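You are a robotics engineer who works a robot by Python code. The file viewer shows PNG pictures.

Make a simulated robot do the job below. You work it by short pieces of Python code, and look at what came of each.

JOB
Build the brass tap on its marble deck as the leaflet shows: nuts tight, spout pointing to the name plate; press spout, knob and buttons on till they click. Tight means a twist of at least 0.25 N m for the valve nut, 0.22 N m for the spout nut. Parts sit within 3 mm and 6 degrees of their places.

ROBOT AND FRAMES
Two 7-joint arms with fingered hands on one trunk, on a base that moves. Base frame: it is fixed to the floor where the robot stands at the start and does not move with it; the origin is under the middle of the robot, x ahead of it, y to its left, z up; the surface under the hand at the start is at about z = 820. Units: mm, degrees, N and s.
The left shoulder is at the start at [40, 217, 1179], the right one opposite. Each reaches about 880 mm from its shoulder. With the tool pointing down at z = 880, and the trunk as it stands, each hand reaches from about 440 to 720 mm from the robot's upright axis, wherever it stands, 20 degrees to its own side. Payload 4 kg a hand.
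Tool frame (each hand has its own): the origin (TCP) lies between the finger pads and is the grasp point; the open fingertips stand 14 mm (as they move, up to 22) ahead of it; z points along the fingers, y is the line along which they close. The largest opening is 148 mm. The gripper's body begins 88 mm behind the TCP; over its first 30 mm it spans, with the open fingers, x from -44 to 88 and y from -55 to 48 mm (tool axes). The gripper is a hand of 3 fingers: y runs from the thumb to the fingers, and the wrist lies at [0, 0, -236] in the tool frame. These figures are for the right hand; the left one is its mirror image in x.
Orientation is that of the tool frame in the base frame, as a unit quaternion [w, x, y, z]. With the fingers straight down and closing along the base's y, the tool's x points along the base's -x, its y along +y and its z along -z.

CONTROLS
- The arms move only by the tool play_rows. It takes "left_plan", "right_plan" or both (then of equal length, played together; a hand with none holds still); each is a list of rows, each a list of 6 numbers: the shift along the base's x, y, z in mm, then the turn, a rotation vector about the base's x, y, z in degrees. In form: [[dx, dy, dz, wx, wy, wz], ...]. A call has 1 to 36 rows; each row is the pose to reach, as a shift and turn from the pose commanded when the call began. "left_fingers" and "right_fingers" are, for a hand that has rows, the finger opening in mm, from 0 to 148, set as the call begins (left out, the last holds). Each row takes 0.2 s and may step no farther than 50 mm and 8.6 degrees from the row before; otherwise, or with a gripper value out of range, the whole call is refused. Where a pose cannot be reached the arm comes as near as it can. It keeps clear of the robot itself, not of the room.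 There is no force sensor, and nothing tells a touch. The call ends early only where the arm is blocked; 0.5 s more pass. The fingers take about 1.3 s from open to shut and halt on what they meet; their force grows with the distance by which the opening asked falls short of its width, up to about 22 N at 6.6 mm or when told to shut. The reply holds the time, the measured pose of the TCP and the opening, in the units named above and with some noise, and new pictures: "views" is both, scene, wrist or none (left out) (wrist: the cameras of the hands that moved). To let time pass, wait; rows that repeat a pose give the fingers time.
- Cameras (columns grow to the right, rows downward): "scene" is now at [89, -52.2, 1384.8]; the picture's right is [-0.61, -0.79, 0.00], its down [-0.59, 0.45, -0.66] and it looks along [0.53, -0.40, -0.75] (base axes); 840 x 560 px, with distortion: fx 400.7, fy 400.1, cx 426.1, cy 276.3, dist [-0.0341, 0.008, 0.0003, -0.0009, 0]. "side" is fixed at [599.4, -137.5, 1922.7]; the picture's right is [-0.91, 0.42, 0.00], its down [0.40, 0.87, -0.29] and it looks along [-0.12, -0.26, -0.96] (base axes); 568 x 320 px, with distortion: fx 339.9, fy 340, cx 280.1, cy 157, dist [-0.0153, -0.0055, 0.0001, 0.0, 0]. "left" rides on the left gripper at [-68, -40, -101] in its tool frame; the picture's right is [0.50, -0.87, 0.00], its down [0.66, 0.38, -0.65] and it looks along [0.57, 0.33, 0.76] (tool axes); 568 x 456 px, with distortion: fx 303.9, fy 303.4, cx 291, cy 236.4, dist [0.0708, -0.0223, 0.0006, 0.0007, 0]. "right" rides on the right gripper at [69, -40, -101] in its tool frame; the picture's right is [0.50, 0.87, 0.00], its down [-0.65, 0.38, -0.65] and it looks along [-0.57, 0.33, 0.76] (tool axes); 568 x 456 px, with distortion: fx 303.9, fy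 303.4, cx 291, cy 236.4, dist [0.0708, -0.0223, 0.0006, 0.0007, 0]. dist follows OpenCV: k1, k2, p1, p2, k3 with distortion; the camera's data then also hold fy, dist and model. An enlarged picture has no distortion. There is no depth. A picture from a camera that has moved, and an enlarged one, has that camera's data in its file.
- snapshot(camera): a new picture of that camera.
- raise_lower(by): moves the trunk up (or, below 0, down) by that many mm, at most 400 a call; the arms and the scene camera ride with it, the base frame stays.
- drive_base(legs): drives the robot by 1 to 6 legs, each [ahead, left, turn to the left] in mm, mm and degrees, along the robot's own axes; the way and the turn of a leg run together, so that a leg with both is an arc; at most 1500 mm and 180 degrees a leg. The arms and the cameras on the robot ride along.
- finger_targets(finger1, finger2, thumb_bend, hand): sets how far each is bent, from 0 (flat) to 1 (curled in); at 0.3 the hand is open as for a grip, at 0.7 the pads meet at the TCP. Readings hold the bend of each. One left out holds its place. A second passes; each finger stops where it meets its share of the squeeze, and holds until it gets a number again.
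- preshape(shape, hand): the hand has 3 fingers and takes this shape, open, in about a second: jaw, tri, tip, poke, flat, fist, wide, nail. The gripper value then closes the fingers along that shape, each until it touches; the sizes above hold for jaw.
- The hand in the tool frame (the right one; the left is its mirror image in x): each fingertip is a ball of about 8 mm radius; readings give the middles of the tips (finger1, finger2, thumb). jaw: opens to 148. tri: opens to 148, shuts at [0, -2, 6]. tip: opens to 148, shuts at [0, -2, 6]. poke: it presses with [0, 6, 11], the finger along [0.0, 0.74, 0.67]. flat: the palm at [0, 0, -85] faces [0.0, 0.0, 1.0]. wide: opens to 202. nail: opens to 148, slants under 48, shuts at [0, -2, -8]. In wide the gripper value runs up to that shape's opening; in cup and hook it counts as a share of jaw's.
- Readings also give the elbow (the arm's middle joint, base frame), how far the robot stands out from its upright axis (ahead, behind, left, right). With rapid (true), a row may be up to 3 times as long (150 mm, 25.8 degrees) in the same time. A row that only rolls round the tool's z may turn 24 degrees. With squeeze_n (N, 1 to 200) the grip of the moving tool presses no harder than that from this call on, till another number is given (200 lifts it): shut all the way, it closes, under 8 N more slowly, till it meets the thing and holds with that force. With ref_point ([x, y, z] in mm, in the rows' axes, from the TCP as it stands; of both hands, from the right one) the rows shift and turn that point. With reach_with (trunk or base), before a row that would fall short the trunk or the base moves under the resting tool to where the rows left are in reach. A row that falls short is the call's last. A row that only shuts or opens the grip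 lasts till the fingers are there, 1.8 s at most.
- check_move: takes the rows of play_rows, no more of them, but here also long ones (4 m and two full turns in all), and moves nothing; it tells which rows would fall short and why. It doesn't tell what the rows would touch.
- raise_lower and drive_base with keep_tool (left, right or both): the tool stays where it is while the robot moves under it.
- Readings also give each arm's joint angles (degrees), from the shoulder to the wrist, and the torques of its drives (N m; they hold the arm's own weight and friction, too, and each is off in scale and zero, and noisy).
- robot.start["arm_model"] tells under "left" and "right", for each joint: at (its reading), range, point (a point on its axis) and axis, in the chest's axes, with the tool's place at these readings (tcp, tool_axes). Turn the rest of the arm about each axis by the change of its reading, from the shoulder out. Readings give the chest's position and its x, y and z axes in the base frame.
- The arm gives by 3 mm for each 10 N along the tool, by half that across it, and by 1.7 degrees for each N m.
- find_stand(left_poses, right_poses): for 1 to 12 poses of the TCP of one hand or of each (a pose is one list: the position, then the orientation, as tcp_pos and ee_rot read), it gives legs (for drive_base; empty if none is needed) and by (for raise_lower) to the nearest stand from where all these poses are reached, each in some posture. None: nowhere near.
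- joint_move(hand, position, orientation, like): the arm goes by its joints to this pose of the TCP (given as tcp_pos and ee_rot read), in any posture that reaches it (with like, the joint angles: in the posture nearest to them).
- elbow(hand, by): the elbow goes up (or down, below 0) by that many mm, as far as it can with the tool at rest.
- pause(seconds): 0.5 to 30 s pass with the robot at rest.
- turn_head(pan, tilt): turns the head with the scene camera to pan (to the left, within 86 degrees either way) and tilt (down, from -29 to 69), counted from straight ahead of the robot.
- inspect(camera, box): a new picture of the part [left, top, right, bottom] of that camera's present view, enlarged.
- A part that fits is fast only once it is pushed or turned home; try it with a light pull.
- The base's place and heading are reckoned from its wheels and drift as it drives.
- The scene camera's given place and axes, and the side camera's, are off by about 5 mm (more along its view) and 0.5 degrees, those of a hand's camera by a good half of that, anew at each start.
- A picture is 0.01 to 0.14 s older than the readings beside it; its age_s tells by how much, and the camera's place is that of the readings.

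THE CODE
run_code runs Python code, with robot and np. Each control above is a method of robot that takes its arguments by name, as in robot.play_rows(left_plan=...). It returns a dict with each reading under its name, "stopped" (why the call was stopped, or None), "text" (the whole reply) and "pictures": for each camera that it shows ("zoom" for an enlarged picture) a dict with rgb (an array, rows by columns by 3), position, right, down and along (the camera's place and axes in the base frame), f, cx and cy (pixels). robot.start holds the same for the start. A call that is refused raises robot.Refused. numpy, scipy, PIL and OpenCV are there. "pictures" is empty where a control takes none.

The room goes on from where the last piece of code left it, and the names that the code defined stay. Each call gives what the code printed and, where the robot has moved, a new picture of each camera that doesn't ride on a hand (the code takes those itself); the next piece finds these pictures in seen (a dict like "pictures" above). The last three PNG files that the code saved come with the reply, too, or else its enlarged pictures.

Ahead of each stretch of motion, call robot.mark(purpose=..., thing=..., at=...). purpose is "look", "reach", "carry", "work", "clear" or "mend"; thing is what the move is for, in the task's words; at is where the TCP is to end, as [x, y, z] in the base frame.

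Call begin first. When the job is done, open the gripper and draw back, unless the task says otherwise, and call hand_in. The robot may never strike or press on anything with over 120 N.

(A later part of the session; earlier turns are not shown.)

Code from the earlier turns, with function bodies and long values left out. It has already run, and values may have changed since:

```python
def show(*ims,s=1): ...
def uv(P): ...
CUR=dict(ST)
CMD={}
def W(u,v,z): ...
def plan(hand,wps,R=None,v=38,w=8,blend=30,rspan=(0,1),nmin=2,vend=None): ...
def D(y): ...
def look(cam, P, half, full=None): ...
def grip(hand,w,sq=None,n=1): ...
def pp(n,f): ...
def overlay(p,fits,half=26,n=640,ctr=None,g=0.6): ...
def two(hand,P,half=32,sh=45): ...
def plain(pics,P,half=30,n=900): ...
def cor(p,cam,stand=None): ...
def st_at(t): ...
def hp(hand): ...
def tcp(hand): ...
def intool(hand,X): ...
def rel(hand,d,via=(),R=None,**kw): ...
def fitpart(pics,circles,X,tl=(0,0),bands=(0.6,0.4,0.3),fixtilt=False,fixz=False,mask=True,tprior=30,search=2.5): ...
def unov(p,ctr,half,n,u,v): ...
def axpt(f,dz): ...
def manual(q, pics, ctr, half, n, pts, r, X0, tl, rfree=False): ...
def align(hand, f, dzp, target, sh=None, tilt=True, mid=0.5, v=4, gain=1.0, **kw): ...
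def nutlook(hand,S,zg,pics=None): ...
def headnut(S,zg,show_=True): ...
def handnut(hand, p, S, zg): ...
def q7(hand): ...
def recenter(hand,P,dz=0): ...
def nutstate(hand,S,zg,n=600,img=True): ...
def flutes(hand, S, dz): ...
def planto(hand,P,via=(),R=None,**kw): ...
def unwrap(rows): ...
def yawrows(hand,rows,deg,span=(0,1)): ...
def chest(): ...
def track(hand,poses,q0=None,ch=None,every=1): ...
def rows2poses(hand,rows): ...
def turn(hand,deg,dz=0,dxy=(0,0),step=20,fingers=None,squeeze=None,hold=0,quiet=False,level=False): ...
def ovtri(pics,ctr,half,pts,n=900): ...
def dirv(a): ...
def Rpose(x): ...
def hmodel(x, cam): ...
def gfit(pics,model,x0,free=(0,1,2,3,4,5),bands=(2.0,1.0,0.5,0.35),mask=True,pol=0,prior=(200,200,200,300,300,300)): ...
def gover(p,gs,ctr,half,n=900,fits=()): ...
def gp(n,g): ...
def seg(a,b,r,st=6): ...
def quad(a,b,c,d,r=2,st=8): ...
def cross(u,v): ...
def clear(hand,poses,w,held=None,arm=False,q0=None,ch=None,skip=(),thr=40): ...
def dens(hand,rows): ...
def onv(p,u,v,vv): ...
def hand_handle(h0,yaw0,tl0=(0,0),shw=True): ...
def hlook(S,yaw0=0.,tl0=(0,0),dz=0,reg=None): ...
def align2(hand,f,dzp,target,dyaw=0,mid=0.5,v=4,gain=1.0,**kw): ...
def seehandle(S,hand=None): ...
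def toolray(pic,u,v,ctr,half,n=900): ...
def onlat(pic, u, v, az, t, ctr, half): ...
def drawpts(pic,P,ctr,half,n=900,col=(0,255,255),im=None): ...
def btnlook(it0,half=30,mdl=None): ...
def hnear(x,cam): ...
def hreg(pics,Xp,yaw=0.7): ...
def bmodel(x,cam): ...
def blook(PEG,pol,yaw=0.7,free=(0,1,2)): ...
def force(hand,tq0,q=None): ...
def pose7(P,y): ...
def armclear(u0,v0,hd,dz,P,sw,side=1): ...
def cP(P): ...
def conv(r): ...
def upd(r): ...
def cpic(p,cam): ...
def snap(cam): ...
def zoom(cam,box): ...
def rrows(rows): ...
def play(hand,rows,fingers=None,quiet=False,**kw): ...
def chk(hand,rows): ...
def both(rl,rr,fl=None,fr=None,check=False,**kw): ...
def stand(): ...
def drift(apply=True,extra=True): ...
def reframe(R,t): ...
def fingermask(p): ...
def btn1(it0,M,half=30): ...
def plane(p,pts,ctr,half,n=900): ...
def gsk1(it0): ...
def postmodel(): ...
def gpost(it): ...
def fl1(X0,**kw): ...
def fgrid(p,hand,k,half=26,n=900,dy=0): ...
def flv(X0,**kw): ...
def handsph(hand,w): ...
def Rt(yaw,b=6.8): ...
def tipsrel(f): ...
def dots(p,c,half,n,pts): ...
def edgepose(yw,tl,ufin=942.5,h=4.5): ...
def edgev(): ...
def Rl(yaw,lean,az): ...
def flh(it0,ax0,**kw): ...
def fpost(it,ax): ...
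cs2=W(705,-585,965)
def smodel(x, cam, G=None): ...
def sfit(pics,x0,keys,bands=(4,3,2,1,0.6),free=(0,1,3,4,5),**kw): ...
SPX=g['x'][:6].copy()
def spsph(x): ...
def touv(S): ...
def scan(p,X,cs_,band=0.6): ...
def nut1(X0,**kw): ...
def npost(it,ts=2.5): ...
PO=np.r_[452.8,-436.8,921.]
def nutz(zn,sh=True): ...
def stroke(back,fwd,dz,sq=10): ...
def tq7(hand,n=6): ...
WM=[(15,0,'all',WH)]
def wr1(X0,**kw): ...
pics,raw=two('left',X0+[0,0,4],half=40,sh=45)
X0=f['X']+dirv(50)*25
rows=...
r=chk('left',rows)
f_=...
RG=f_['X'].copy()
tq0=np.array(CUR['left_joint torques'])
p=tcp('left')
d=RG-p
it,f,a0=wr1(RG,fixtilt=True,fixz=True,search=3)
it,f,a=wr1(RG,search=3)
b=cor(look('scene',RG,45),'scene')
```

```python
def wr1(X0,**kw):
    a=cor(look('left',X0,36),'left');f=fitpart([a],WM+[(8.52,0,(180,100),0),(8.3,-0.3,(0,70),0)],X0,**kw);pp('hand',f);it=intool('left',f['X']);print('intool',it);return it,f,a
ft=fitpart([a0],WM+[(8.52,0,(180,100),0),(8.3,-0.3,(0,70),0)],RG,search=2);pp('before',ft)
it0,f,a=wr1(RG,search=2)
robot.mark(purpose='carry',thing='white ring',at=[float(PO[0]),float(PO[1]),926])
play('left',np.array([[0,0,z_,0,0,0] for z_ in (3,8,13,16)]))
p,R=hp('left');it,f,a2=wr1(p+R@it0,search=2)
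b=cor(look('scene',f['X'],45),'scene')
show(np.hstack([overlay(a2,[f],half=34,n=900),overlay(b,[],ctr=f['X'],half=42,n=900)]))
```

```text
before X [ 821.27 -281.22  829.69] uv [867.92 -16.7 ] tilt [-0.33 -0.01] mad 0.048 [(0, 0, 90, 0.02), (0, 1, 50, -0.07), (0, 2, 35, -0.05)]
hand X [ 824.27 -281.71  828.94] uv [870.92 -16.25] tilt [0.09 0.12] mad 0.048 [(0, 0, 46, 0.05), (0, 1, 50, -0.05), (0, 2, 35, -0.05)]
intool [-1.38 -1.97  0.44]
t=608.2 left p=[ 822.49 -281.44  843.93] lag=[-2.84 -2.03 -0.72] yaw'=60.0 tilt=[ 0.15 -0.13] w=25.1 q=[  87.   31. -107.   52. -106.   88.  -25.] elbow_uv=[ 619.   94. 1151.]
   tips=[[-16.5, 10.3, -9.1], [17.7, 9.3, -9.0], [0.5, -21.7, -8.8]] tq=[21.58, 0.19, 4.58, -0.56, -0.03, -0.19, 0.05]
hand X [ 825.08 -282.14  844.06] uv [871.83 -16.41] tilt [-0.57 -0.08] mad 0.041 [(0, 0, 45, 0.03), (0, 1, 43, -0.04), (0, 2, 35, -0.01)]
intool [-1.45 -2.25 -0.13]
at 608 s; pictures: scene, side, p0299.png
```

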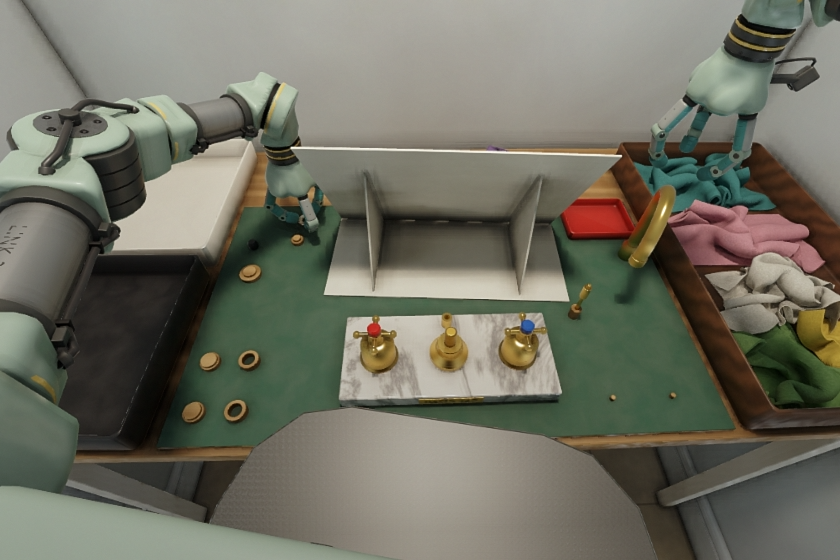

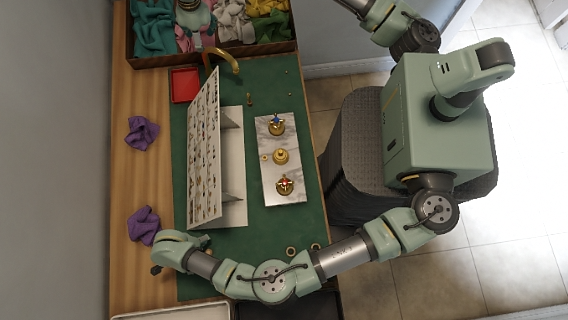

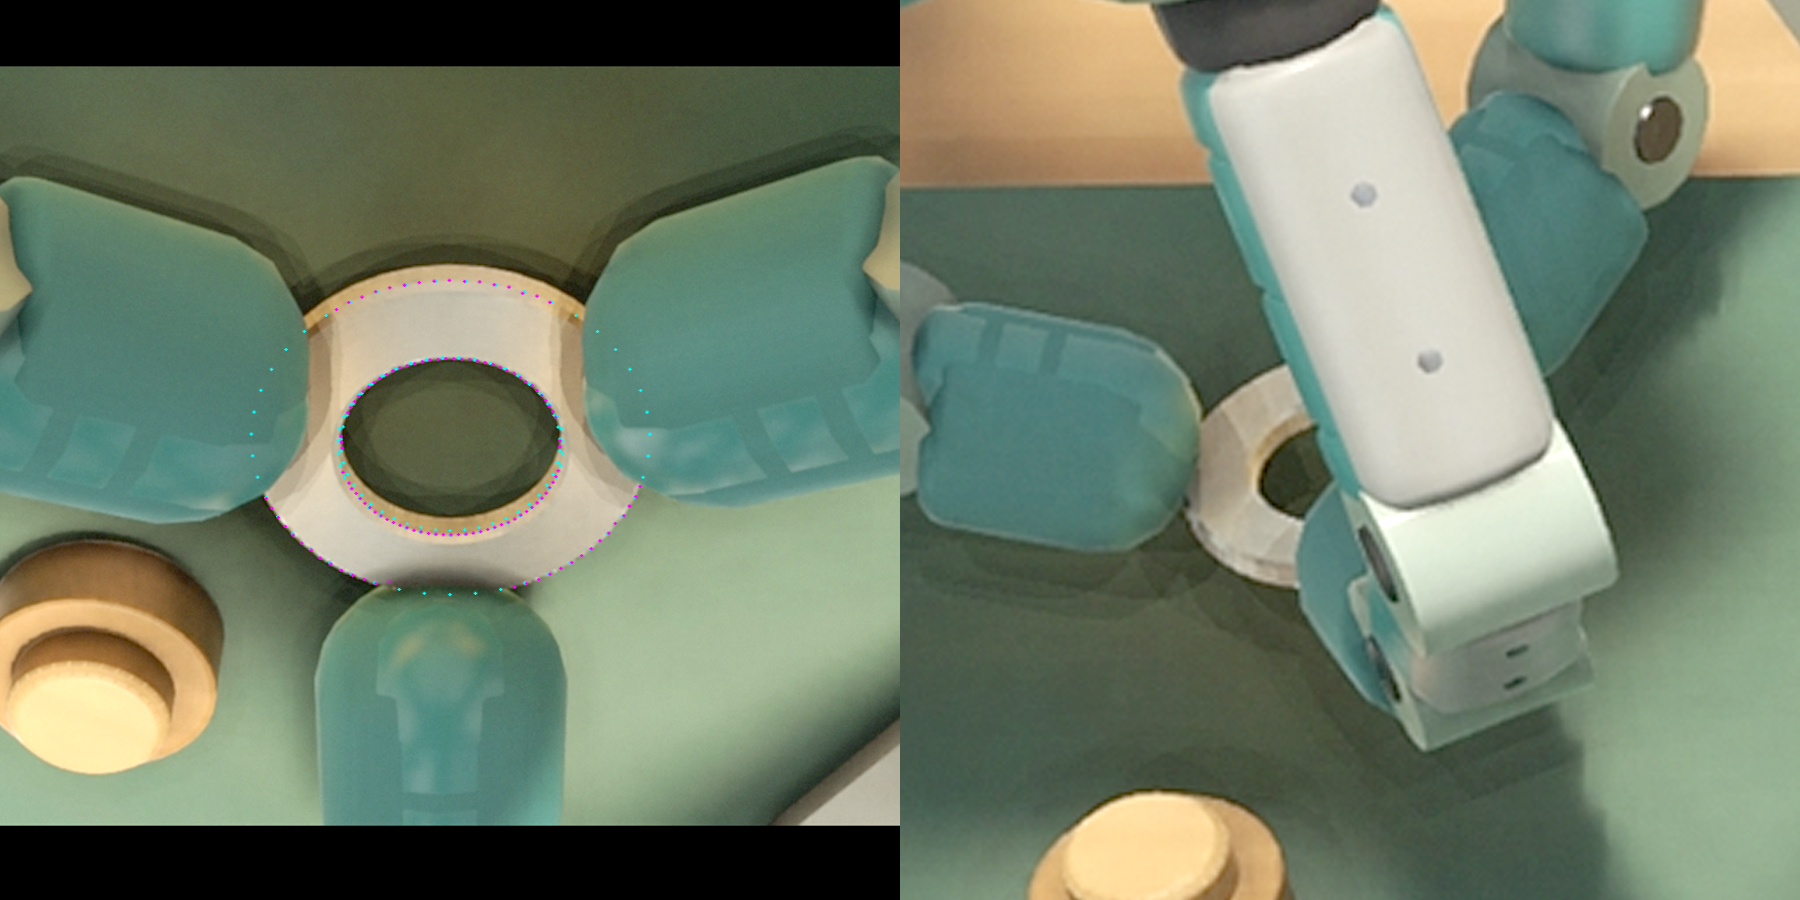

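```python
ITW=it.copy();R=D(90);PL=np.r_[453.2,-434.0,921.5]
Pn=np.r_[PL[:2],928]-R@ITW
rows=planto('left',Pn,via=[W(862,10,872),W(780,32,895),W(660,15,925),W(575,-100,953),W(566,-235,953),np.r_[Pn[:2],945]],R=R,v=19,w=3,blend=45,rspan=(0.1,0.7))
print(len(rows));ps_=rows2poses('left',rows);track('left',ps_,every=6);c=clear('left',ps_,25,arm=True)
print(np.diff(rows[:,2]).round(1))
```

```text
33
0 [869. -12. 848.] [  87.   31. -107.   52. -106.   88.  -26.] 0.0 elbow [ 620.   96. 1154.]
6 [788.  27. 892.] [  95.   48. -108.   84. -112.   91.   -7.] 0.0 elbow [ 574.  196. 1192.]
12 [680.  15. 920.] [  99.   59. -107.  113. -118.   96.   20.] 0.0 elbow [ 532.  247. 1203.]
18 [604. -62. 943.] [  98.   52. -101.  129. -120.  101.   51.] 0.0 elbow [ 560.  213. 1209.]
24 [ 571. -166.  953.] [  96.   33.  -95.  129. -120.  104.   73.] 0.0 elbow [ 615.  109. 1208.]
30 [ 563. -274.  943.] [  93.   15.  -94.  117. -121.  104.   79.] 0.0 elbow [ 635.   -5. 1198.]
32 [ 562. -276.  927.] [  92.   15.  -95.  116. -123.  103.   80.] 0.0 elbow [ 636.   -8. 1187.]
{'leaflet': (32.1, 0, [826, -36, 912]), 'valveL': (19.6, 23, [562, -166, 960]), 'post': (8.7, 32, [584, -276, 935]), 'valveR': (37.1, 32, [541, -313, 940]), 'white': (17.2, 0, [844, -26, 858])}
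[ 10.7  11.8   6.8   4.9   4.9   4.9   4.8   4.7   4.5   4.5   4.5   4.5   4.4   4.2   3.9   3.6   3.6   3.6   3.4   2.7   1.9   1.1   0.3   0.
   0.    0.   -0.2  -1.5  -3.   -4.9 -10.2  -5.3]
at 608 s; pictures: none, as the robot has not moved
```

```python
rows=planto('left',W(665,12,890),via=[W(862,12,866),W(780,32,878)],R=D(78),v=19,w=3,blend=45,rspan=(0.1,1))
c=clear('left',rows2poses('left',rows),25,arm=True)
play('left',rows)
p,R=hp('left');it,f,a2=wr1(p+R@ITW,search=2)
if CUR['left_width']>20 and np.linalg.norm(it-ITW)<1.5:
    R=D(90);Pn=np.r_[PL[:2],928]-R@it
    rows=planto('left',Pn,via=[W(600,-45,950),W(572,-120,953),W(566,-235,953),np.r_[Pn[:2],945]],R=R,v=18,w=3,blend=45,rspan=(0,0.6))
    c=clear('left',rows2poses('left',rows),25,arm=True);play('left',rows)
    p,R=hp('left');it,f,a2=wr1(p+R@ITW,search=2)
show(overlay(a2,[f],half=34,n=900))
```

```text
{'leaflet': (32.8, 0, [826, -36, 911]), 'white': (16.2, 0, [844, -25, 857]), 'knob': (31.0, 4, [818, 64, 885])}
t=612.4 left p=[ 637.04 -193.    891.7 ] lag=[-0.91 -2.22  0.05] yaw'=78.2 tilt=[-0.1   0.18] w=24.8 q=[  96.   59. -108.  116. -120.   92.   27.] elbow_uv=[ 527.  248. 1191.]
   tips=[[-17.0, 9.0, -7.8], [17.7, 9.3, -9.0], [0.0, -22.2, -8.1]] tq=[13.49, -1.62, 6.62, 0.07, -0.03, -0.21, 0.11]
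hand X [ 640.16 -192.9   891.36] uv [668.48  12.03] tilt [0.93 0.07] mad 0.050 [(0, 0, 41, 0.01), (0, 1, 38, -0.01), (0, 2, 27, -0.02)]
intool [-1.63 -2.66  0.34]
{'valveL': (18.8, 12, [560, -173, 960]), 'post': (8.8, 21, [584, -276, 936]), 'valveR': (37.6, 21, [541, -313, 941])}
t=617.9 left p=[ 448.45 -433.39  927.34] lag=[-3.83 -2.3   0.81] yaw'=89.7 tilt=[-0.16  0.14] w=24.9 q=[  92.   15.  -96.  118. -122.  102.   80.] elbow_uv=[ 633.   -8. 1193.]
   tips=[[-17.6, 8.2, -9.5], [17.3, 8.1, -8.9], [-0.5, -20.4, -8.0]] tq=[16.97, 0.08, 6.31, 0.73, -0.1, -0.25, 0.07]
hand X [ 451.55 -432.83  925.08] uv [ 562.24 -274.07] tilt [ 1.63 -0.12] mad 0.018 [(0, 0, 28, 0.0), (0, 1, 43, -0.01), (0, 2, 7, -0.29)]
intool [-1.49 -2.77  2.24]
at 618 s; pictures: scene, side, p0300.png
```

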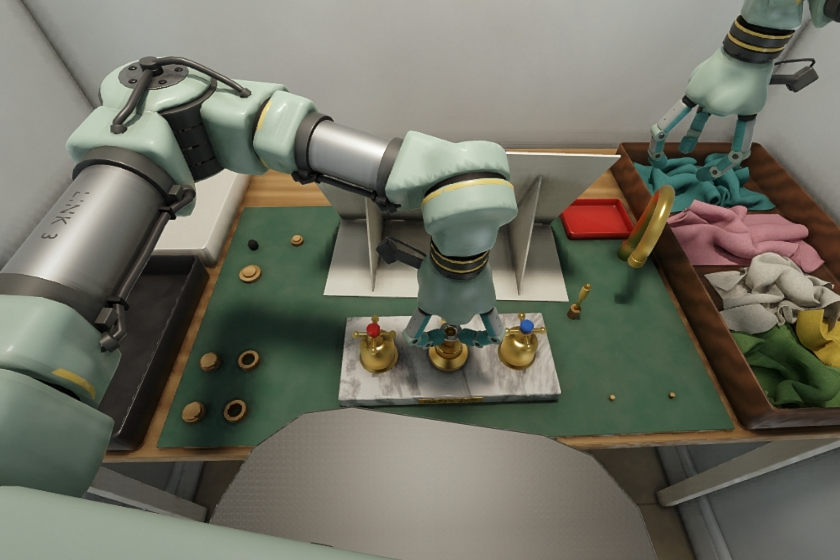

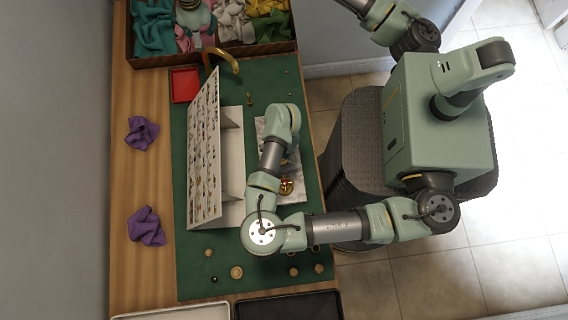

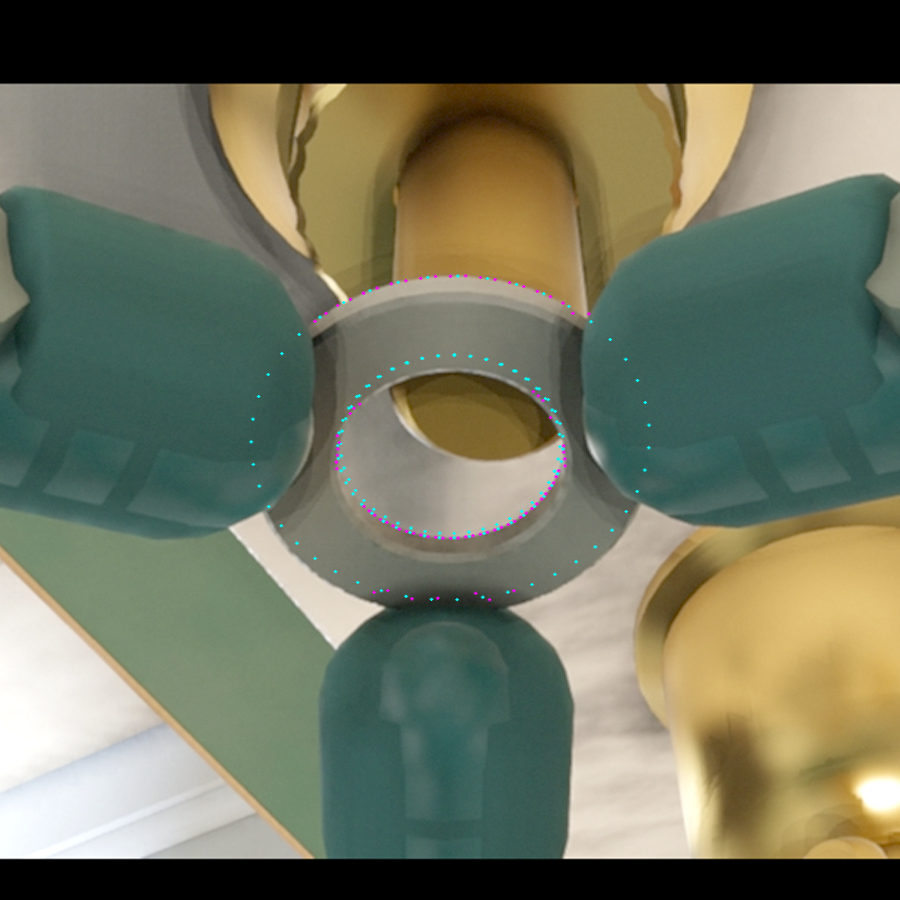

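```python
WM2=[(15,-2,(0,40),0),(8.5,-2,(180,70),0),(15,0,(180,70),0),(8.4,0,(0,60),0)]
def wpost(X0):
    pics,raw=two('left',X0-[0,0,8],half=40,sh=42)
    f=fitpart([pics[0]],WM2,X0,search=1.0,fixtilt=True,fixz=True);pp('ring hand',f)
    f2=fitpart([pics[1]],WM2,X0,search=2.5,fixtilt=True,fixz=True);pp('ring scene',f2)
    return f,f2,pics
p,R=hp('left');X0=np.r_[451.55,-432.83,927.1]
f,f2,pics=wpost(X0)
g=fitpart([pics[0]],[(6.5,0,(180,60),0),(8.2,-30.2,(0,70),0)],np.r_[453.5,-435,921.5],fixtilt=True,fixz=True,search=3);pp('post hand',g)
g2=fitpart([pics[1]],[(6.5,0,(180,60),0),(8.2,-30.2,(0,70),0)],np.r_[453.5,-435,921.5],fixtilt=True,fixz=True,search=3);pp('post scene',g2)
print(g['X']-f['X'],g2['X']-f2['X'])
c=X0-[0,0,10]
show(np.hstack([overlay(pics[0],[f,g],ctr=c,half=30,n=900),overlay(pics[1],[f2,g2],ctr=c,half=30,n=900)]))
```

```text
ring hand X [ 451.64 -432.77  927.1 ] uv [ 562.32 -273.98] tilt [0. 0.] mad 0.082 [(0, 0, 19, 0.08), (0, 1, 32, 0.15), (0, 2, 27, 0.0), (0, 3, 28, 0.05)]
ring scene X [ 451.66 -434.31  927.1 ] uv [ 562.81 -275.45] tilt [0. 0.] mad 0.083 [(0, 0, 16, -0.08), (0, 1, 33, -0.19), (0, 2, 11, -0.2), (0, 3, 30, -0.03)]
post hand X [ 455.71 -433.37  921.5 ] uv [ 566.38 -273.31] tilt [0. 0.] mad 0.026 [(0, 0, 30, -0.0), (0, 1, 12, 0.06)]
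post scene X [ 454.21 -435.04  921.5 ] uv [ 565.45 -275.36] tilt [0. 0.] mad 0.155 [(0, 0, 24, 0.07), (0, 1, 17, 0.2)]
[ 4.07 -0.6  -5.6 ] [ 2.55 -0.73 -5.6 ]
at 618 s; pictures: p0301.png
```

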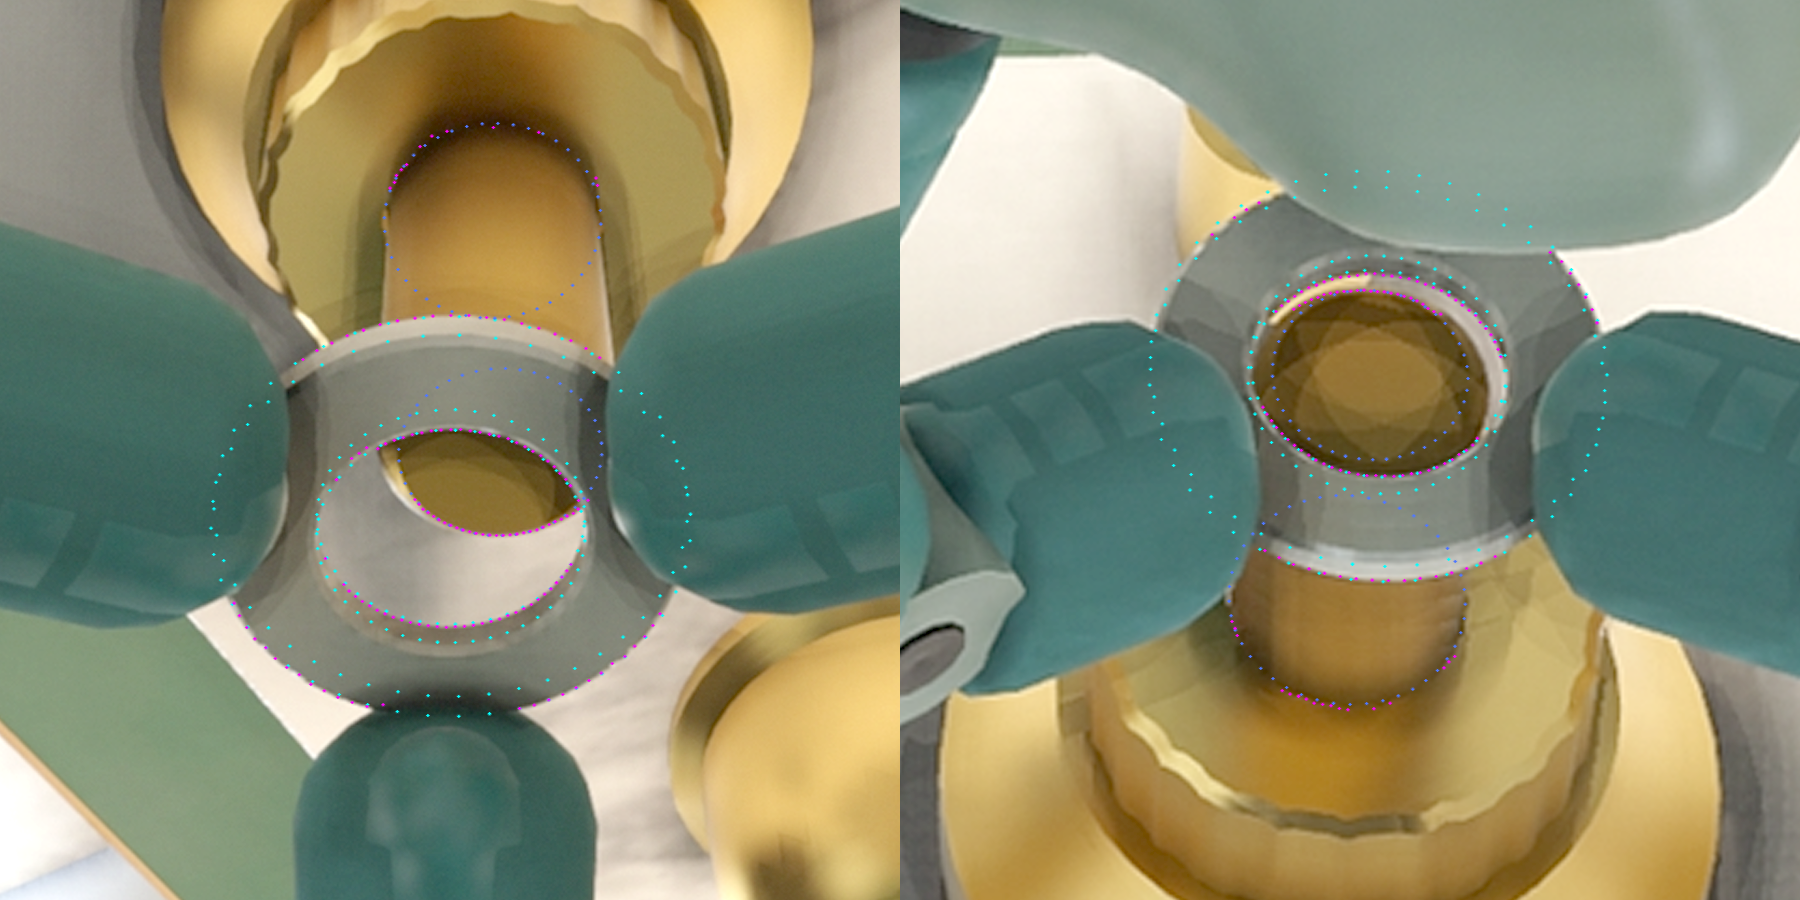

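```python
def latsolve(pics,ds,X):
    A=[];b=[];al=[]
    for p,d in zip(pics,ds):
        e=(p['position']-X)[:2];e=e/np.linalg.norm(e);A.append([-e[1],e[0]]);b.append(A[-1]@np.array(d[:2]))
    x=np.linalg.solve(A,b)
    for p,d in zip(pics,ds):
        v=p['position']-X;h=np.linalg.norm(v[:2]);al.append(-(np.array(d[:2])-x)@(v[:2]/h)*v[2]/h)
    print('offset',x.round(2),'target z corr',np.round(al,1));return x
p0=tcp('left')
rel('left',[3.4,-1.2,-3.8],via=[[3.4,-1.2,-1]],v=2.5,blend=1)
X0=f['X']+tcp('left')-p0
f,f2,pics=wpost(X0)
PT_=[(6.5,0,(180,80),0)]
g=fitpart([pics[0]],PT_,np.r_[f['X'][:2],920.3],fixtilt=True,fixz=True,search=2);pp('post hand',g)
g2=fitpart([pics[1]],PT_,np.r_[f2['X'][:2],920.3],fixtilt=True,fixz=True,search=2);pp('post scene',g2)
x=latsolve(pics,[g['X']-f['X'],g2['X']-f2['X']],X0)
c=X0-[0,0,6]
show(np.hstack([overlay(pics[0],[f,g],ctr=c,half=24,n=900),overlay(pics[1],[f2,g2],ctr=c,half=24,n=900)]))
```

```text
t=618.7 left p=[ 451.3  -434.8   924.82] lag=[-3.63 -2.2   1.81] yaw'=89.8 tilt=[-0.26  0.27] w=24.8 q=[  92.   15.  -96.  117. -122.  102.   80.] elbow_uv=[ 631.   -7. 1190.]
   tips=[[-16.6, 8.7, -8.7], [17.4, 9.1, -8.9], [-0.3, -21.0, -9.5]] tq=[16.58, 0.21, 6.11, 0.25, -0.15, -0.31, 0.1]
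ring hand X [ 454.09 -433.83  924.59] uv [ 564.98 -274.25] tilt [0. 0.] mad 0.065 [(0, 0, 20, -0.06), (0, 1, 35, -0.07), (0, 2, 28, -0.23), (0, 3, 30, -0.03)]
ring scene X [ 454.28 -434.92  924.59] uv [ 565.49 -275.23] tilt [0. 0.] mad 0.068 [(0, 0, 16, 0.03), (0, 1, 35, 0.09), (0, 2, 19, -0.09), (0, 3, 29, 0.04)]
post hand X [ 453.53 -434.47  920.3 ] uv [ 564.64 -275.03] tilt [0. 0.] mad 0.041 [(0, 0, 34, 0.01)]
post scene X [ 455.15 -435.31  920.3 ] uv [ 566.44 -275.33] tilt [0. 0.] mad 0.089 [(0, 0, 28, 0.06)]
offset [ 0.13 -0.02] target z corr [1.2 1.4]
at 619 s; pictures: scene, side, p0302.png
```

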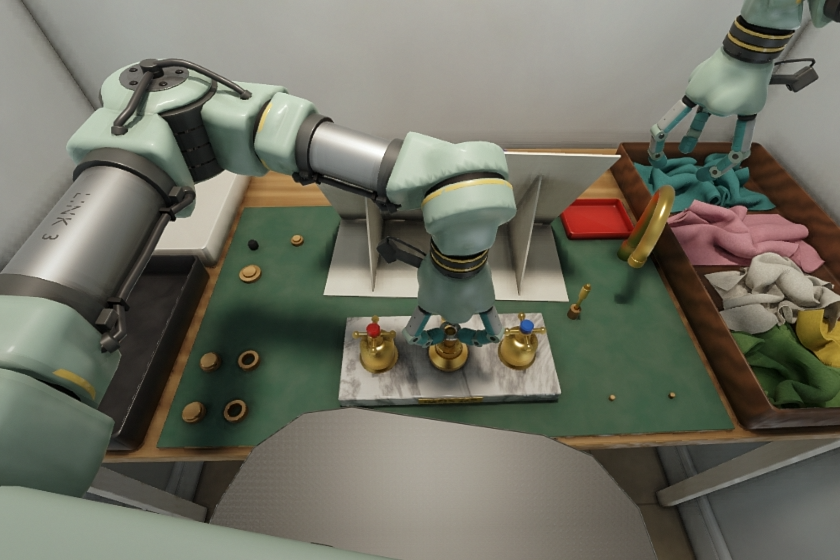

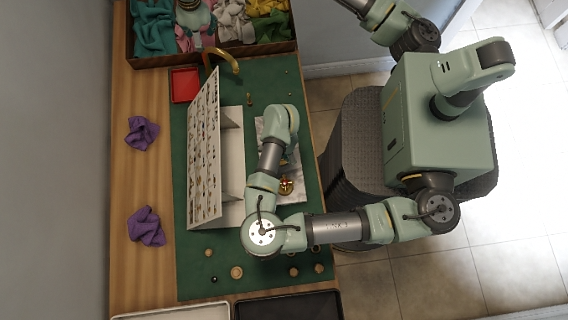

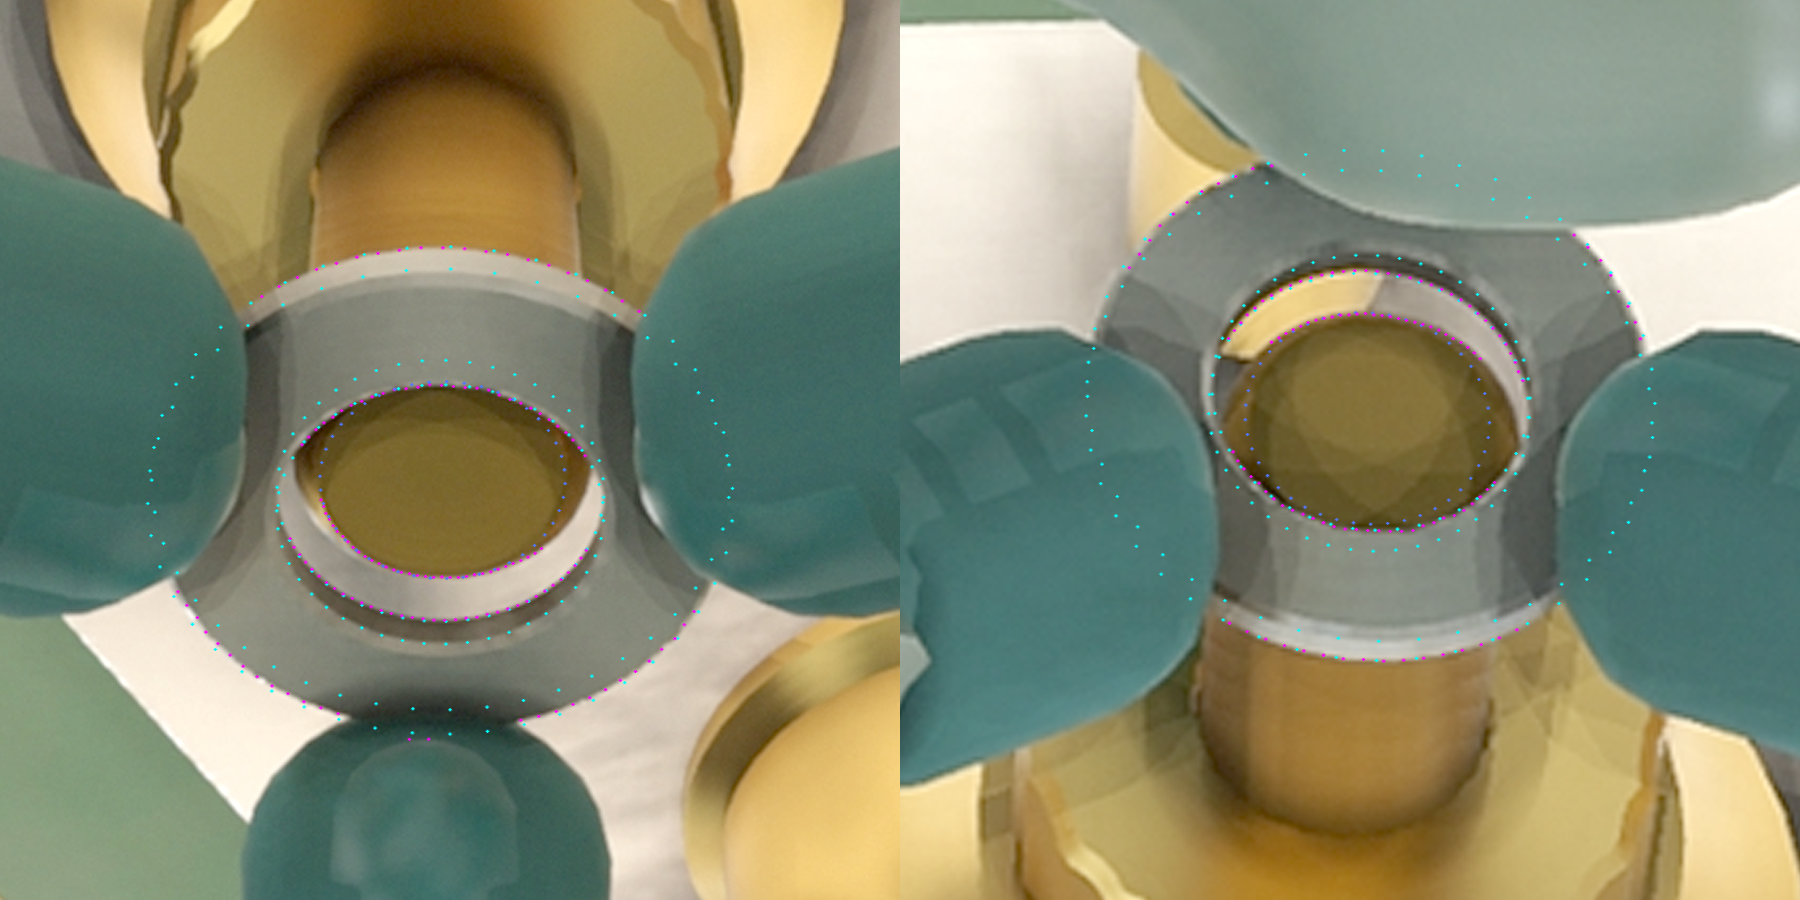

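```python
robot.mark(purpose='carry',thing='white ring',at=[451.3,-434.8,894.5])
tq0=np.array(CUR['left_joint torques'])
rows=np.array([[0.1,0,-z_,0,0,0] for z_ in (1.2,3,5.5,9,13.5,18.5,23,26.5,28.8,30)])
play('left',rows);print('force',force('left',tq0).round(1))
X0=np.r_[454,-434.5,894.3];pics,raw=two('left',X0,half=40,sh=42)
robot.mark(purpose='clear',thing='white ring',at=[451.3,-434.8,955])
play('left',np.array([[0,0,z_,0,0,0] for z_ in (0,0,0.5,3,8)]),42)
pics2,raw=two('left',X0,half=40,sh=42)
plain(pics,X0,half=30);plain(pics2,X0,half=30)
```

```text
t=621.0 left p=[ 451.84 -435.15  894.86] lag=[-3.03 -1.3   1.11] yaw'=89.8 tilt=[-0.17  0.24] w=24.8 q=[  89.   15.  -98.  116. -125.  100.   81.] elbow_uv=[ 632.   -9. 1171.]
   tips=[[-17.2, 7.6, -9.1], [17.4, 9.1, -8.9], [-0.3, -21.0, -9.5]] tq=[16.77, -0.54, 6.09, 0.9, -0.11, -0.27, 0.09]
force [ 0.2 -0.1 -0.3]
t=623.3 left p=[ 452.44 -434.78  903.84] lag=[-3.13 -3.1   0.51] yaw'=89.7 tilt=[-0.17  0.15] w=41.4 q=[  90.   15.  -98.  116. -124.  100.   80.] elbow_uv=[ 631.   -7. 1174.]
   tips=[[-25.0, 14.1, -7.4], [24.9, 14.9, -8.8], [0.0, -29.5, -9.4]] tq=[17.7, 0.09, 6.46, 0.64, 0.01, -0.16, 0.02]
at 623 s; pictures: scene, side, p0303.png, p0304.png
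```

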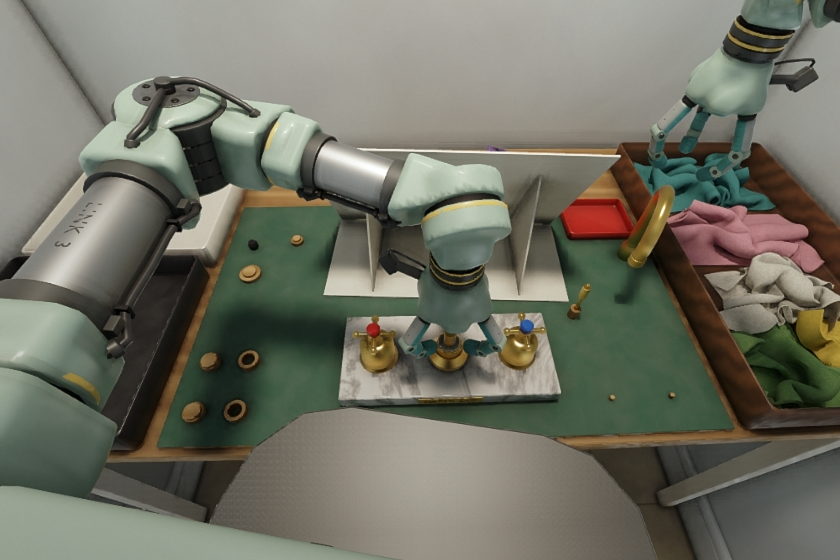

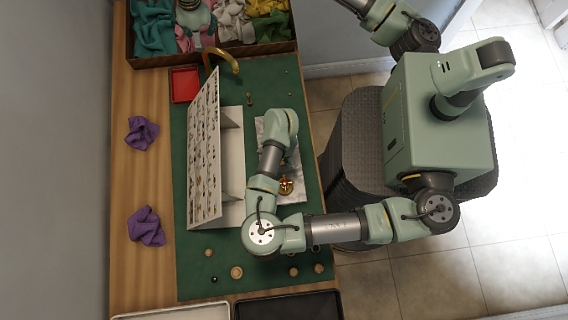

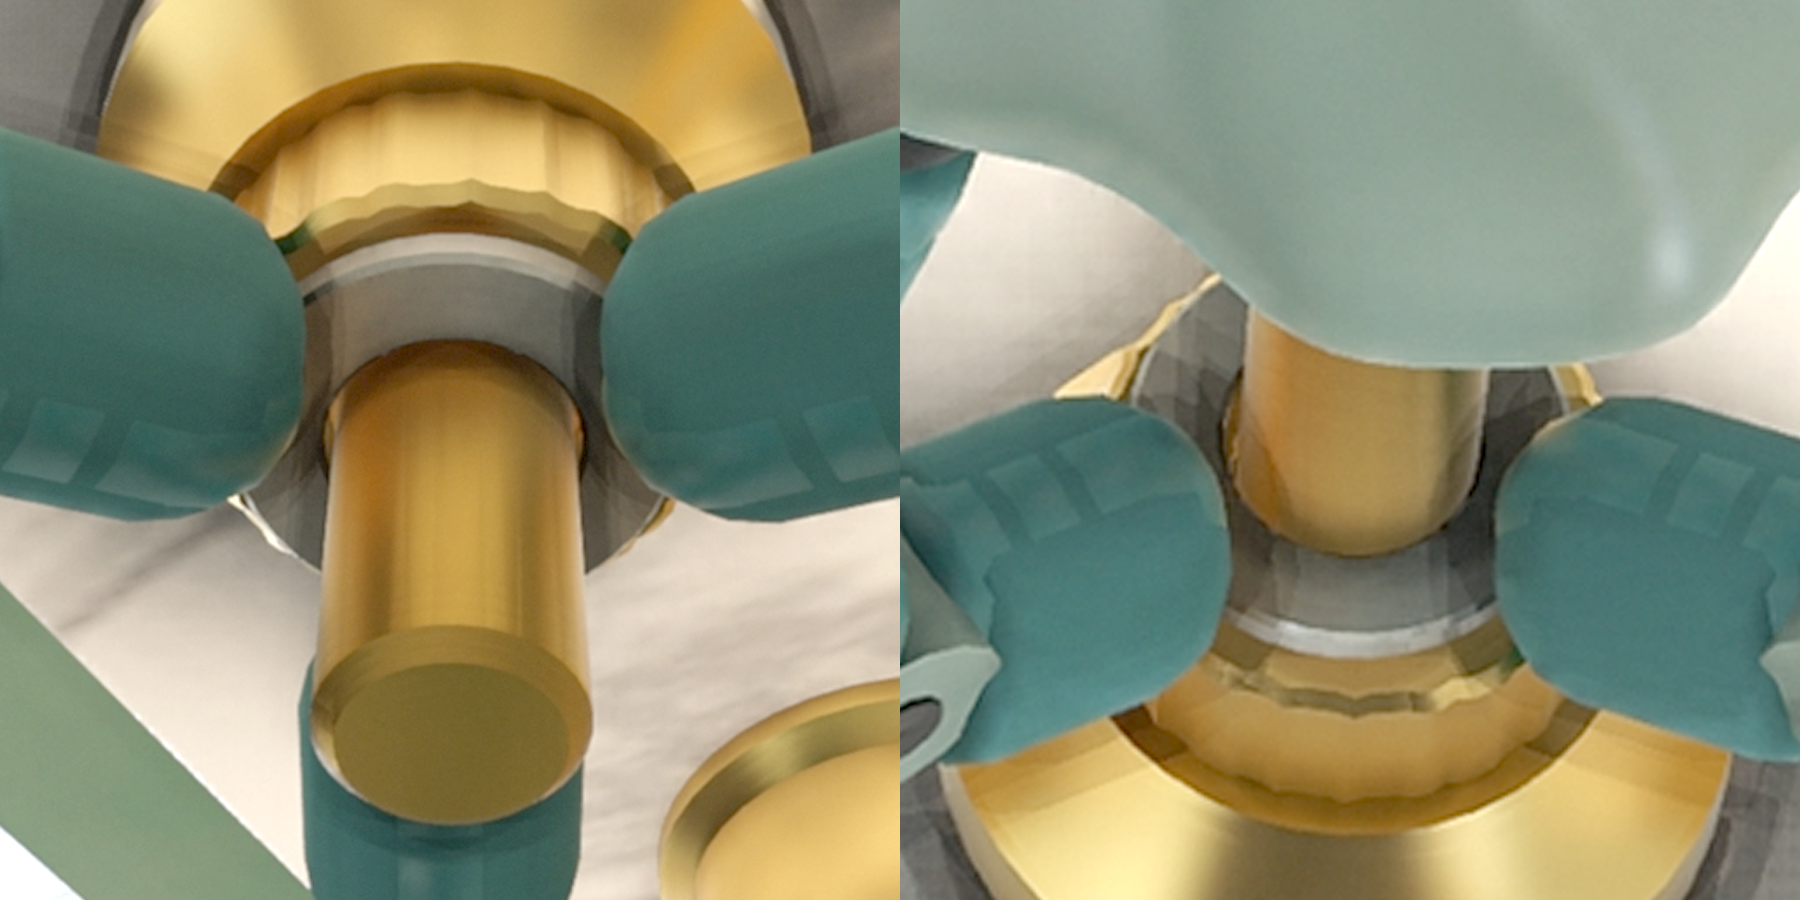

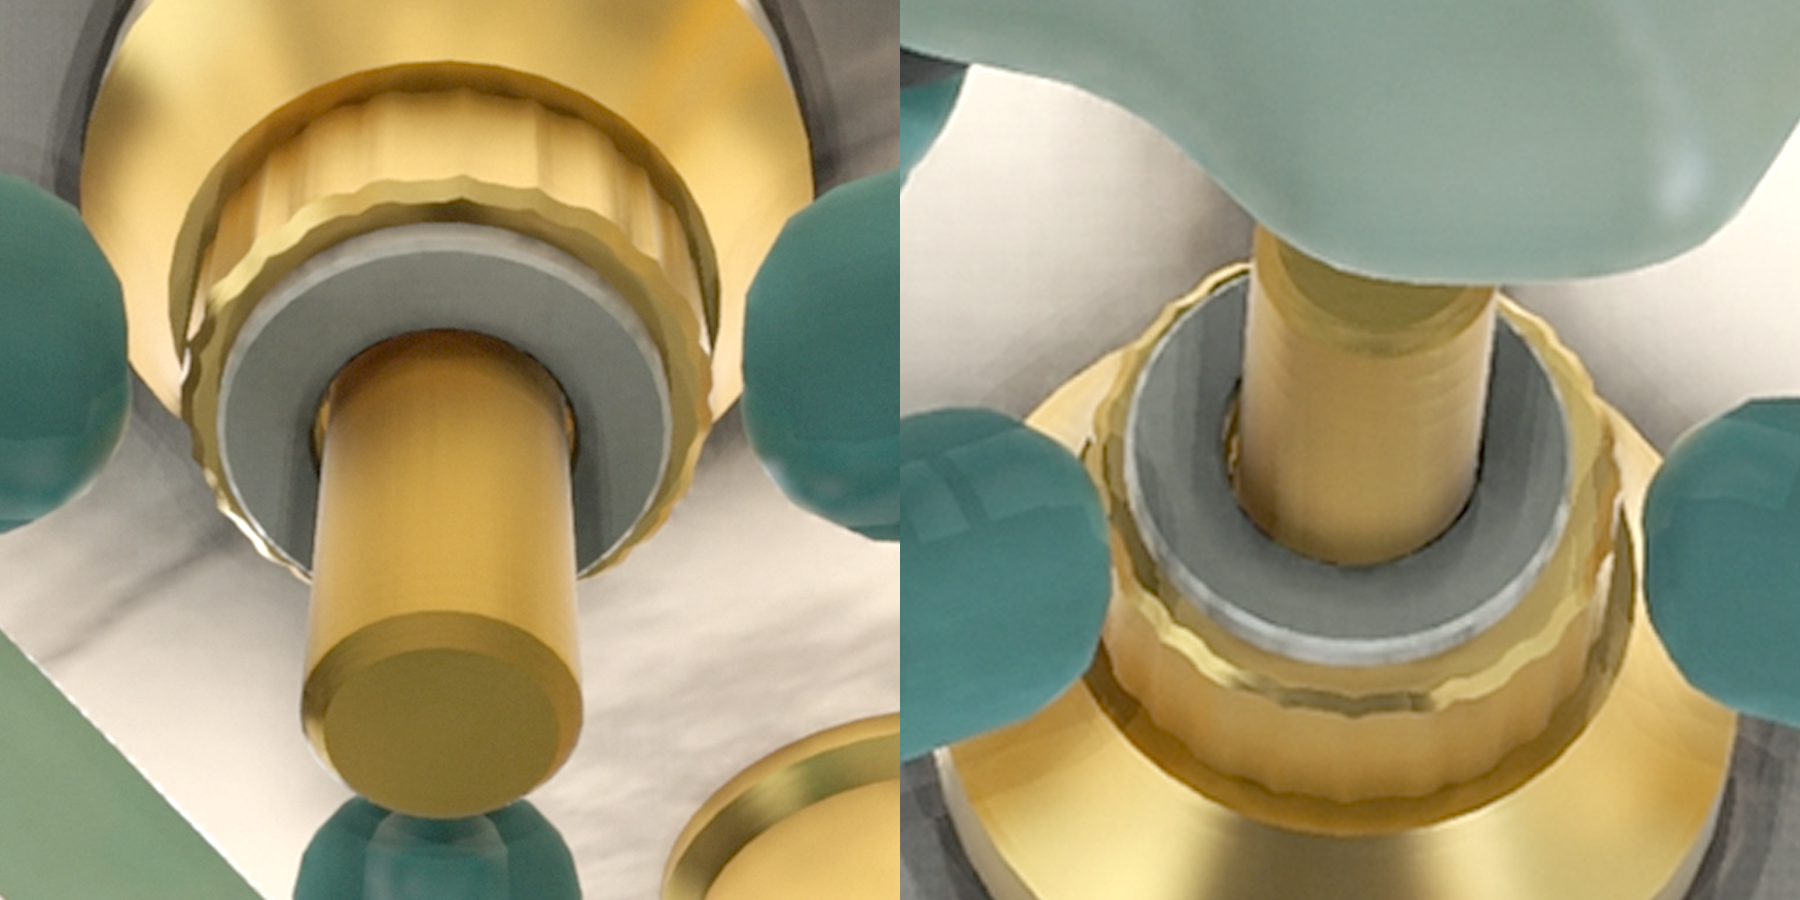

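```python
pr_,Rr_=hp('right')
hc=cor(snap('right'),'right')
hz=cor(look('right',SPX[:3]+[0,0,110],120),'right')
SPA=cor(look('scene',cs2,150),'scene')
def sfit1(pics,x0,free=(0,1,3,4,5),bands=(3,2,1,0.6),**kw):
    g=gfit2(pics,smodel2,np.array(x0,float),free=free,bands=bands,prior=[200,200,200,30,30,300],**kw)
    print('foot',g['X'].round(2),uv(g['X']).round(1),'tilt',g['tl'].round(2),'yaw %.1f'%g['yaw'],'mad %.2f'%g['mad'],'grip pt',(g['X']+Rpose(g['x'])@[0,0,142]).round(2));return g
g1=sfit1([hz],SPX,free=(0,1,5));g2=sfit1([SPA],SPX,free=(0,1,5));g3=sfit1([hz,SPA],SPX)
print(SPX,SPX[:3]+Rpose(SPX)@[0,0,142])
show(np.hstack([gover(hz,[g1],SPX[:3]+[0,0,110],100,n=950),gover(SPA,[g2],cs2,125,n=950)]))
ck=W(813,76,836);ka=cor(look('scene',ck,30),'scene');kb=cor(look('side',ck,40),'side')
plain([ka,kb],ck,half=22,n=800)
ct=W(830,140,860);ta=cor(look('scene',ct,150),'scene');tb=cor(look('side',ct,170),'side')
plain([ta,tb],ct,half=140,n=900)
```

```text
foot [ 547.88 -832.2   826.4 ] [ 776.  -624.9  826.4] tilt [-2.47  2.49] yaw 149.8 mad 0.11 grip pt [ 541.77 -826.04  968.13]
foot [ 550.14 -833.27  826.4 ] [ 778.5 -625.2  826.4] tilt [-2.47  2.49] yaw 150.2 mad 0.09 grip pt [ 544.03 -827.1   968.13]
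foot [ 548.8  -831.55  826.4 ] [ 776.7 -624.   826.4] tilt [-2.87  2.6 ] yaw 149.8 mad 0.14 grip pt [ 541.69 -825.12  968.08]
[ 550.23 -833.41  826.4    -2.47    2.49  150.3 ] [ 544.12 -827.24  968.13]
at 623 s; pictures: p0305.png, p0306.png, p0307.png
```

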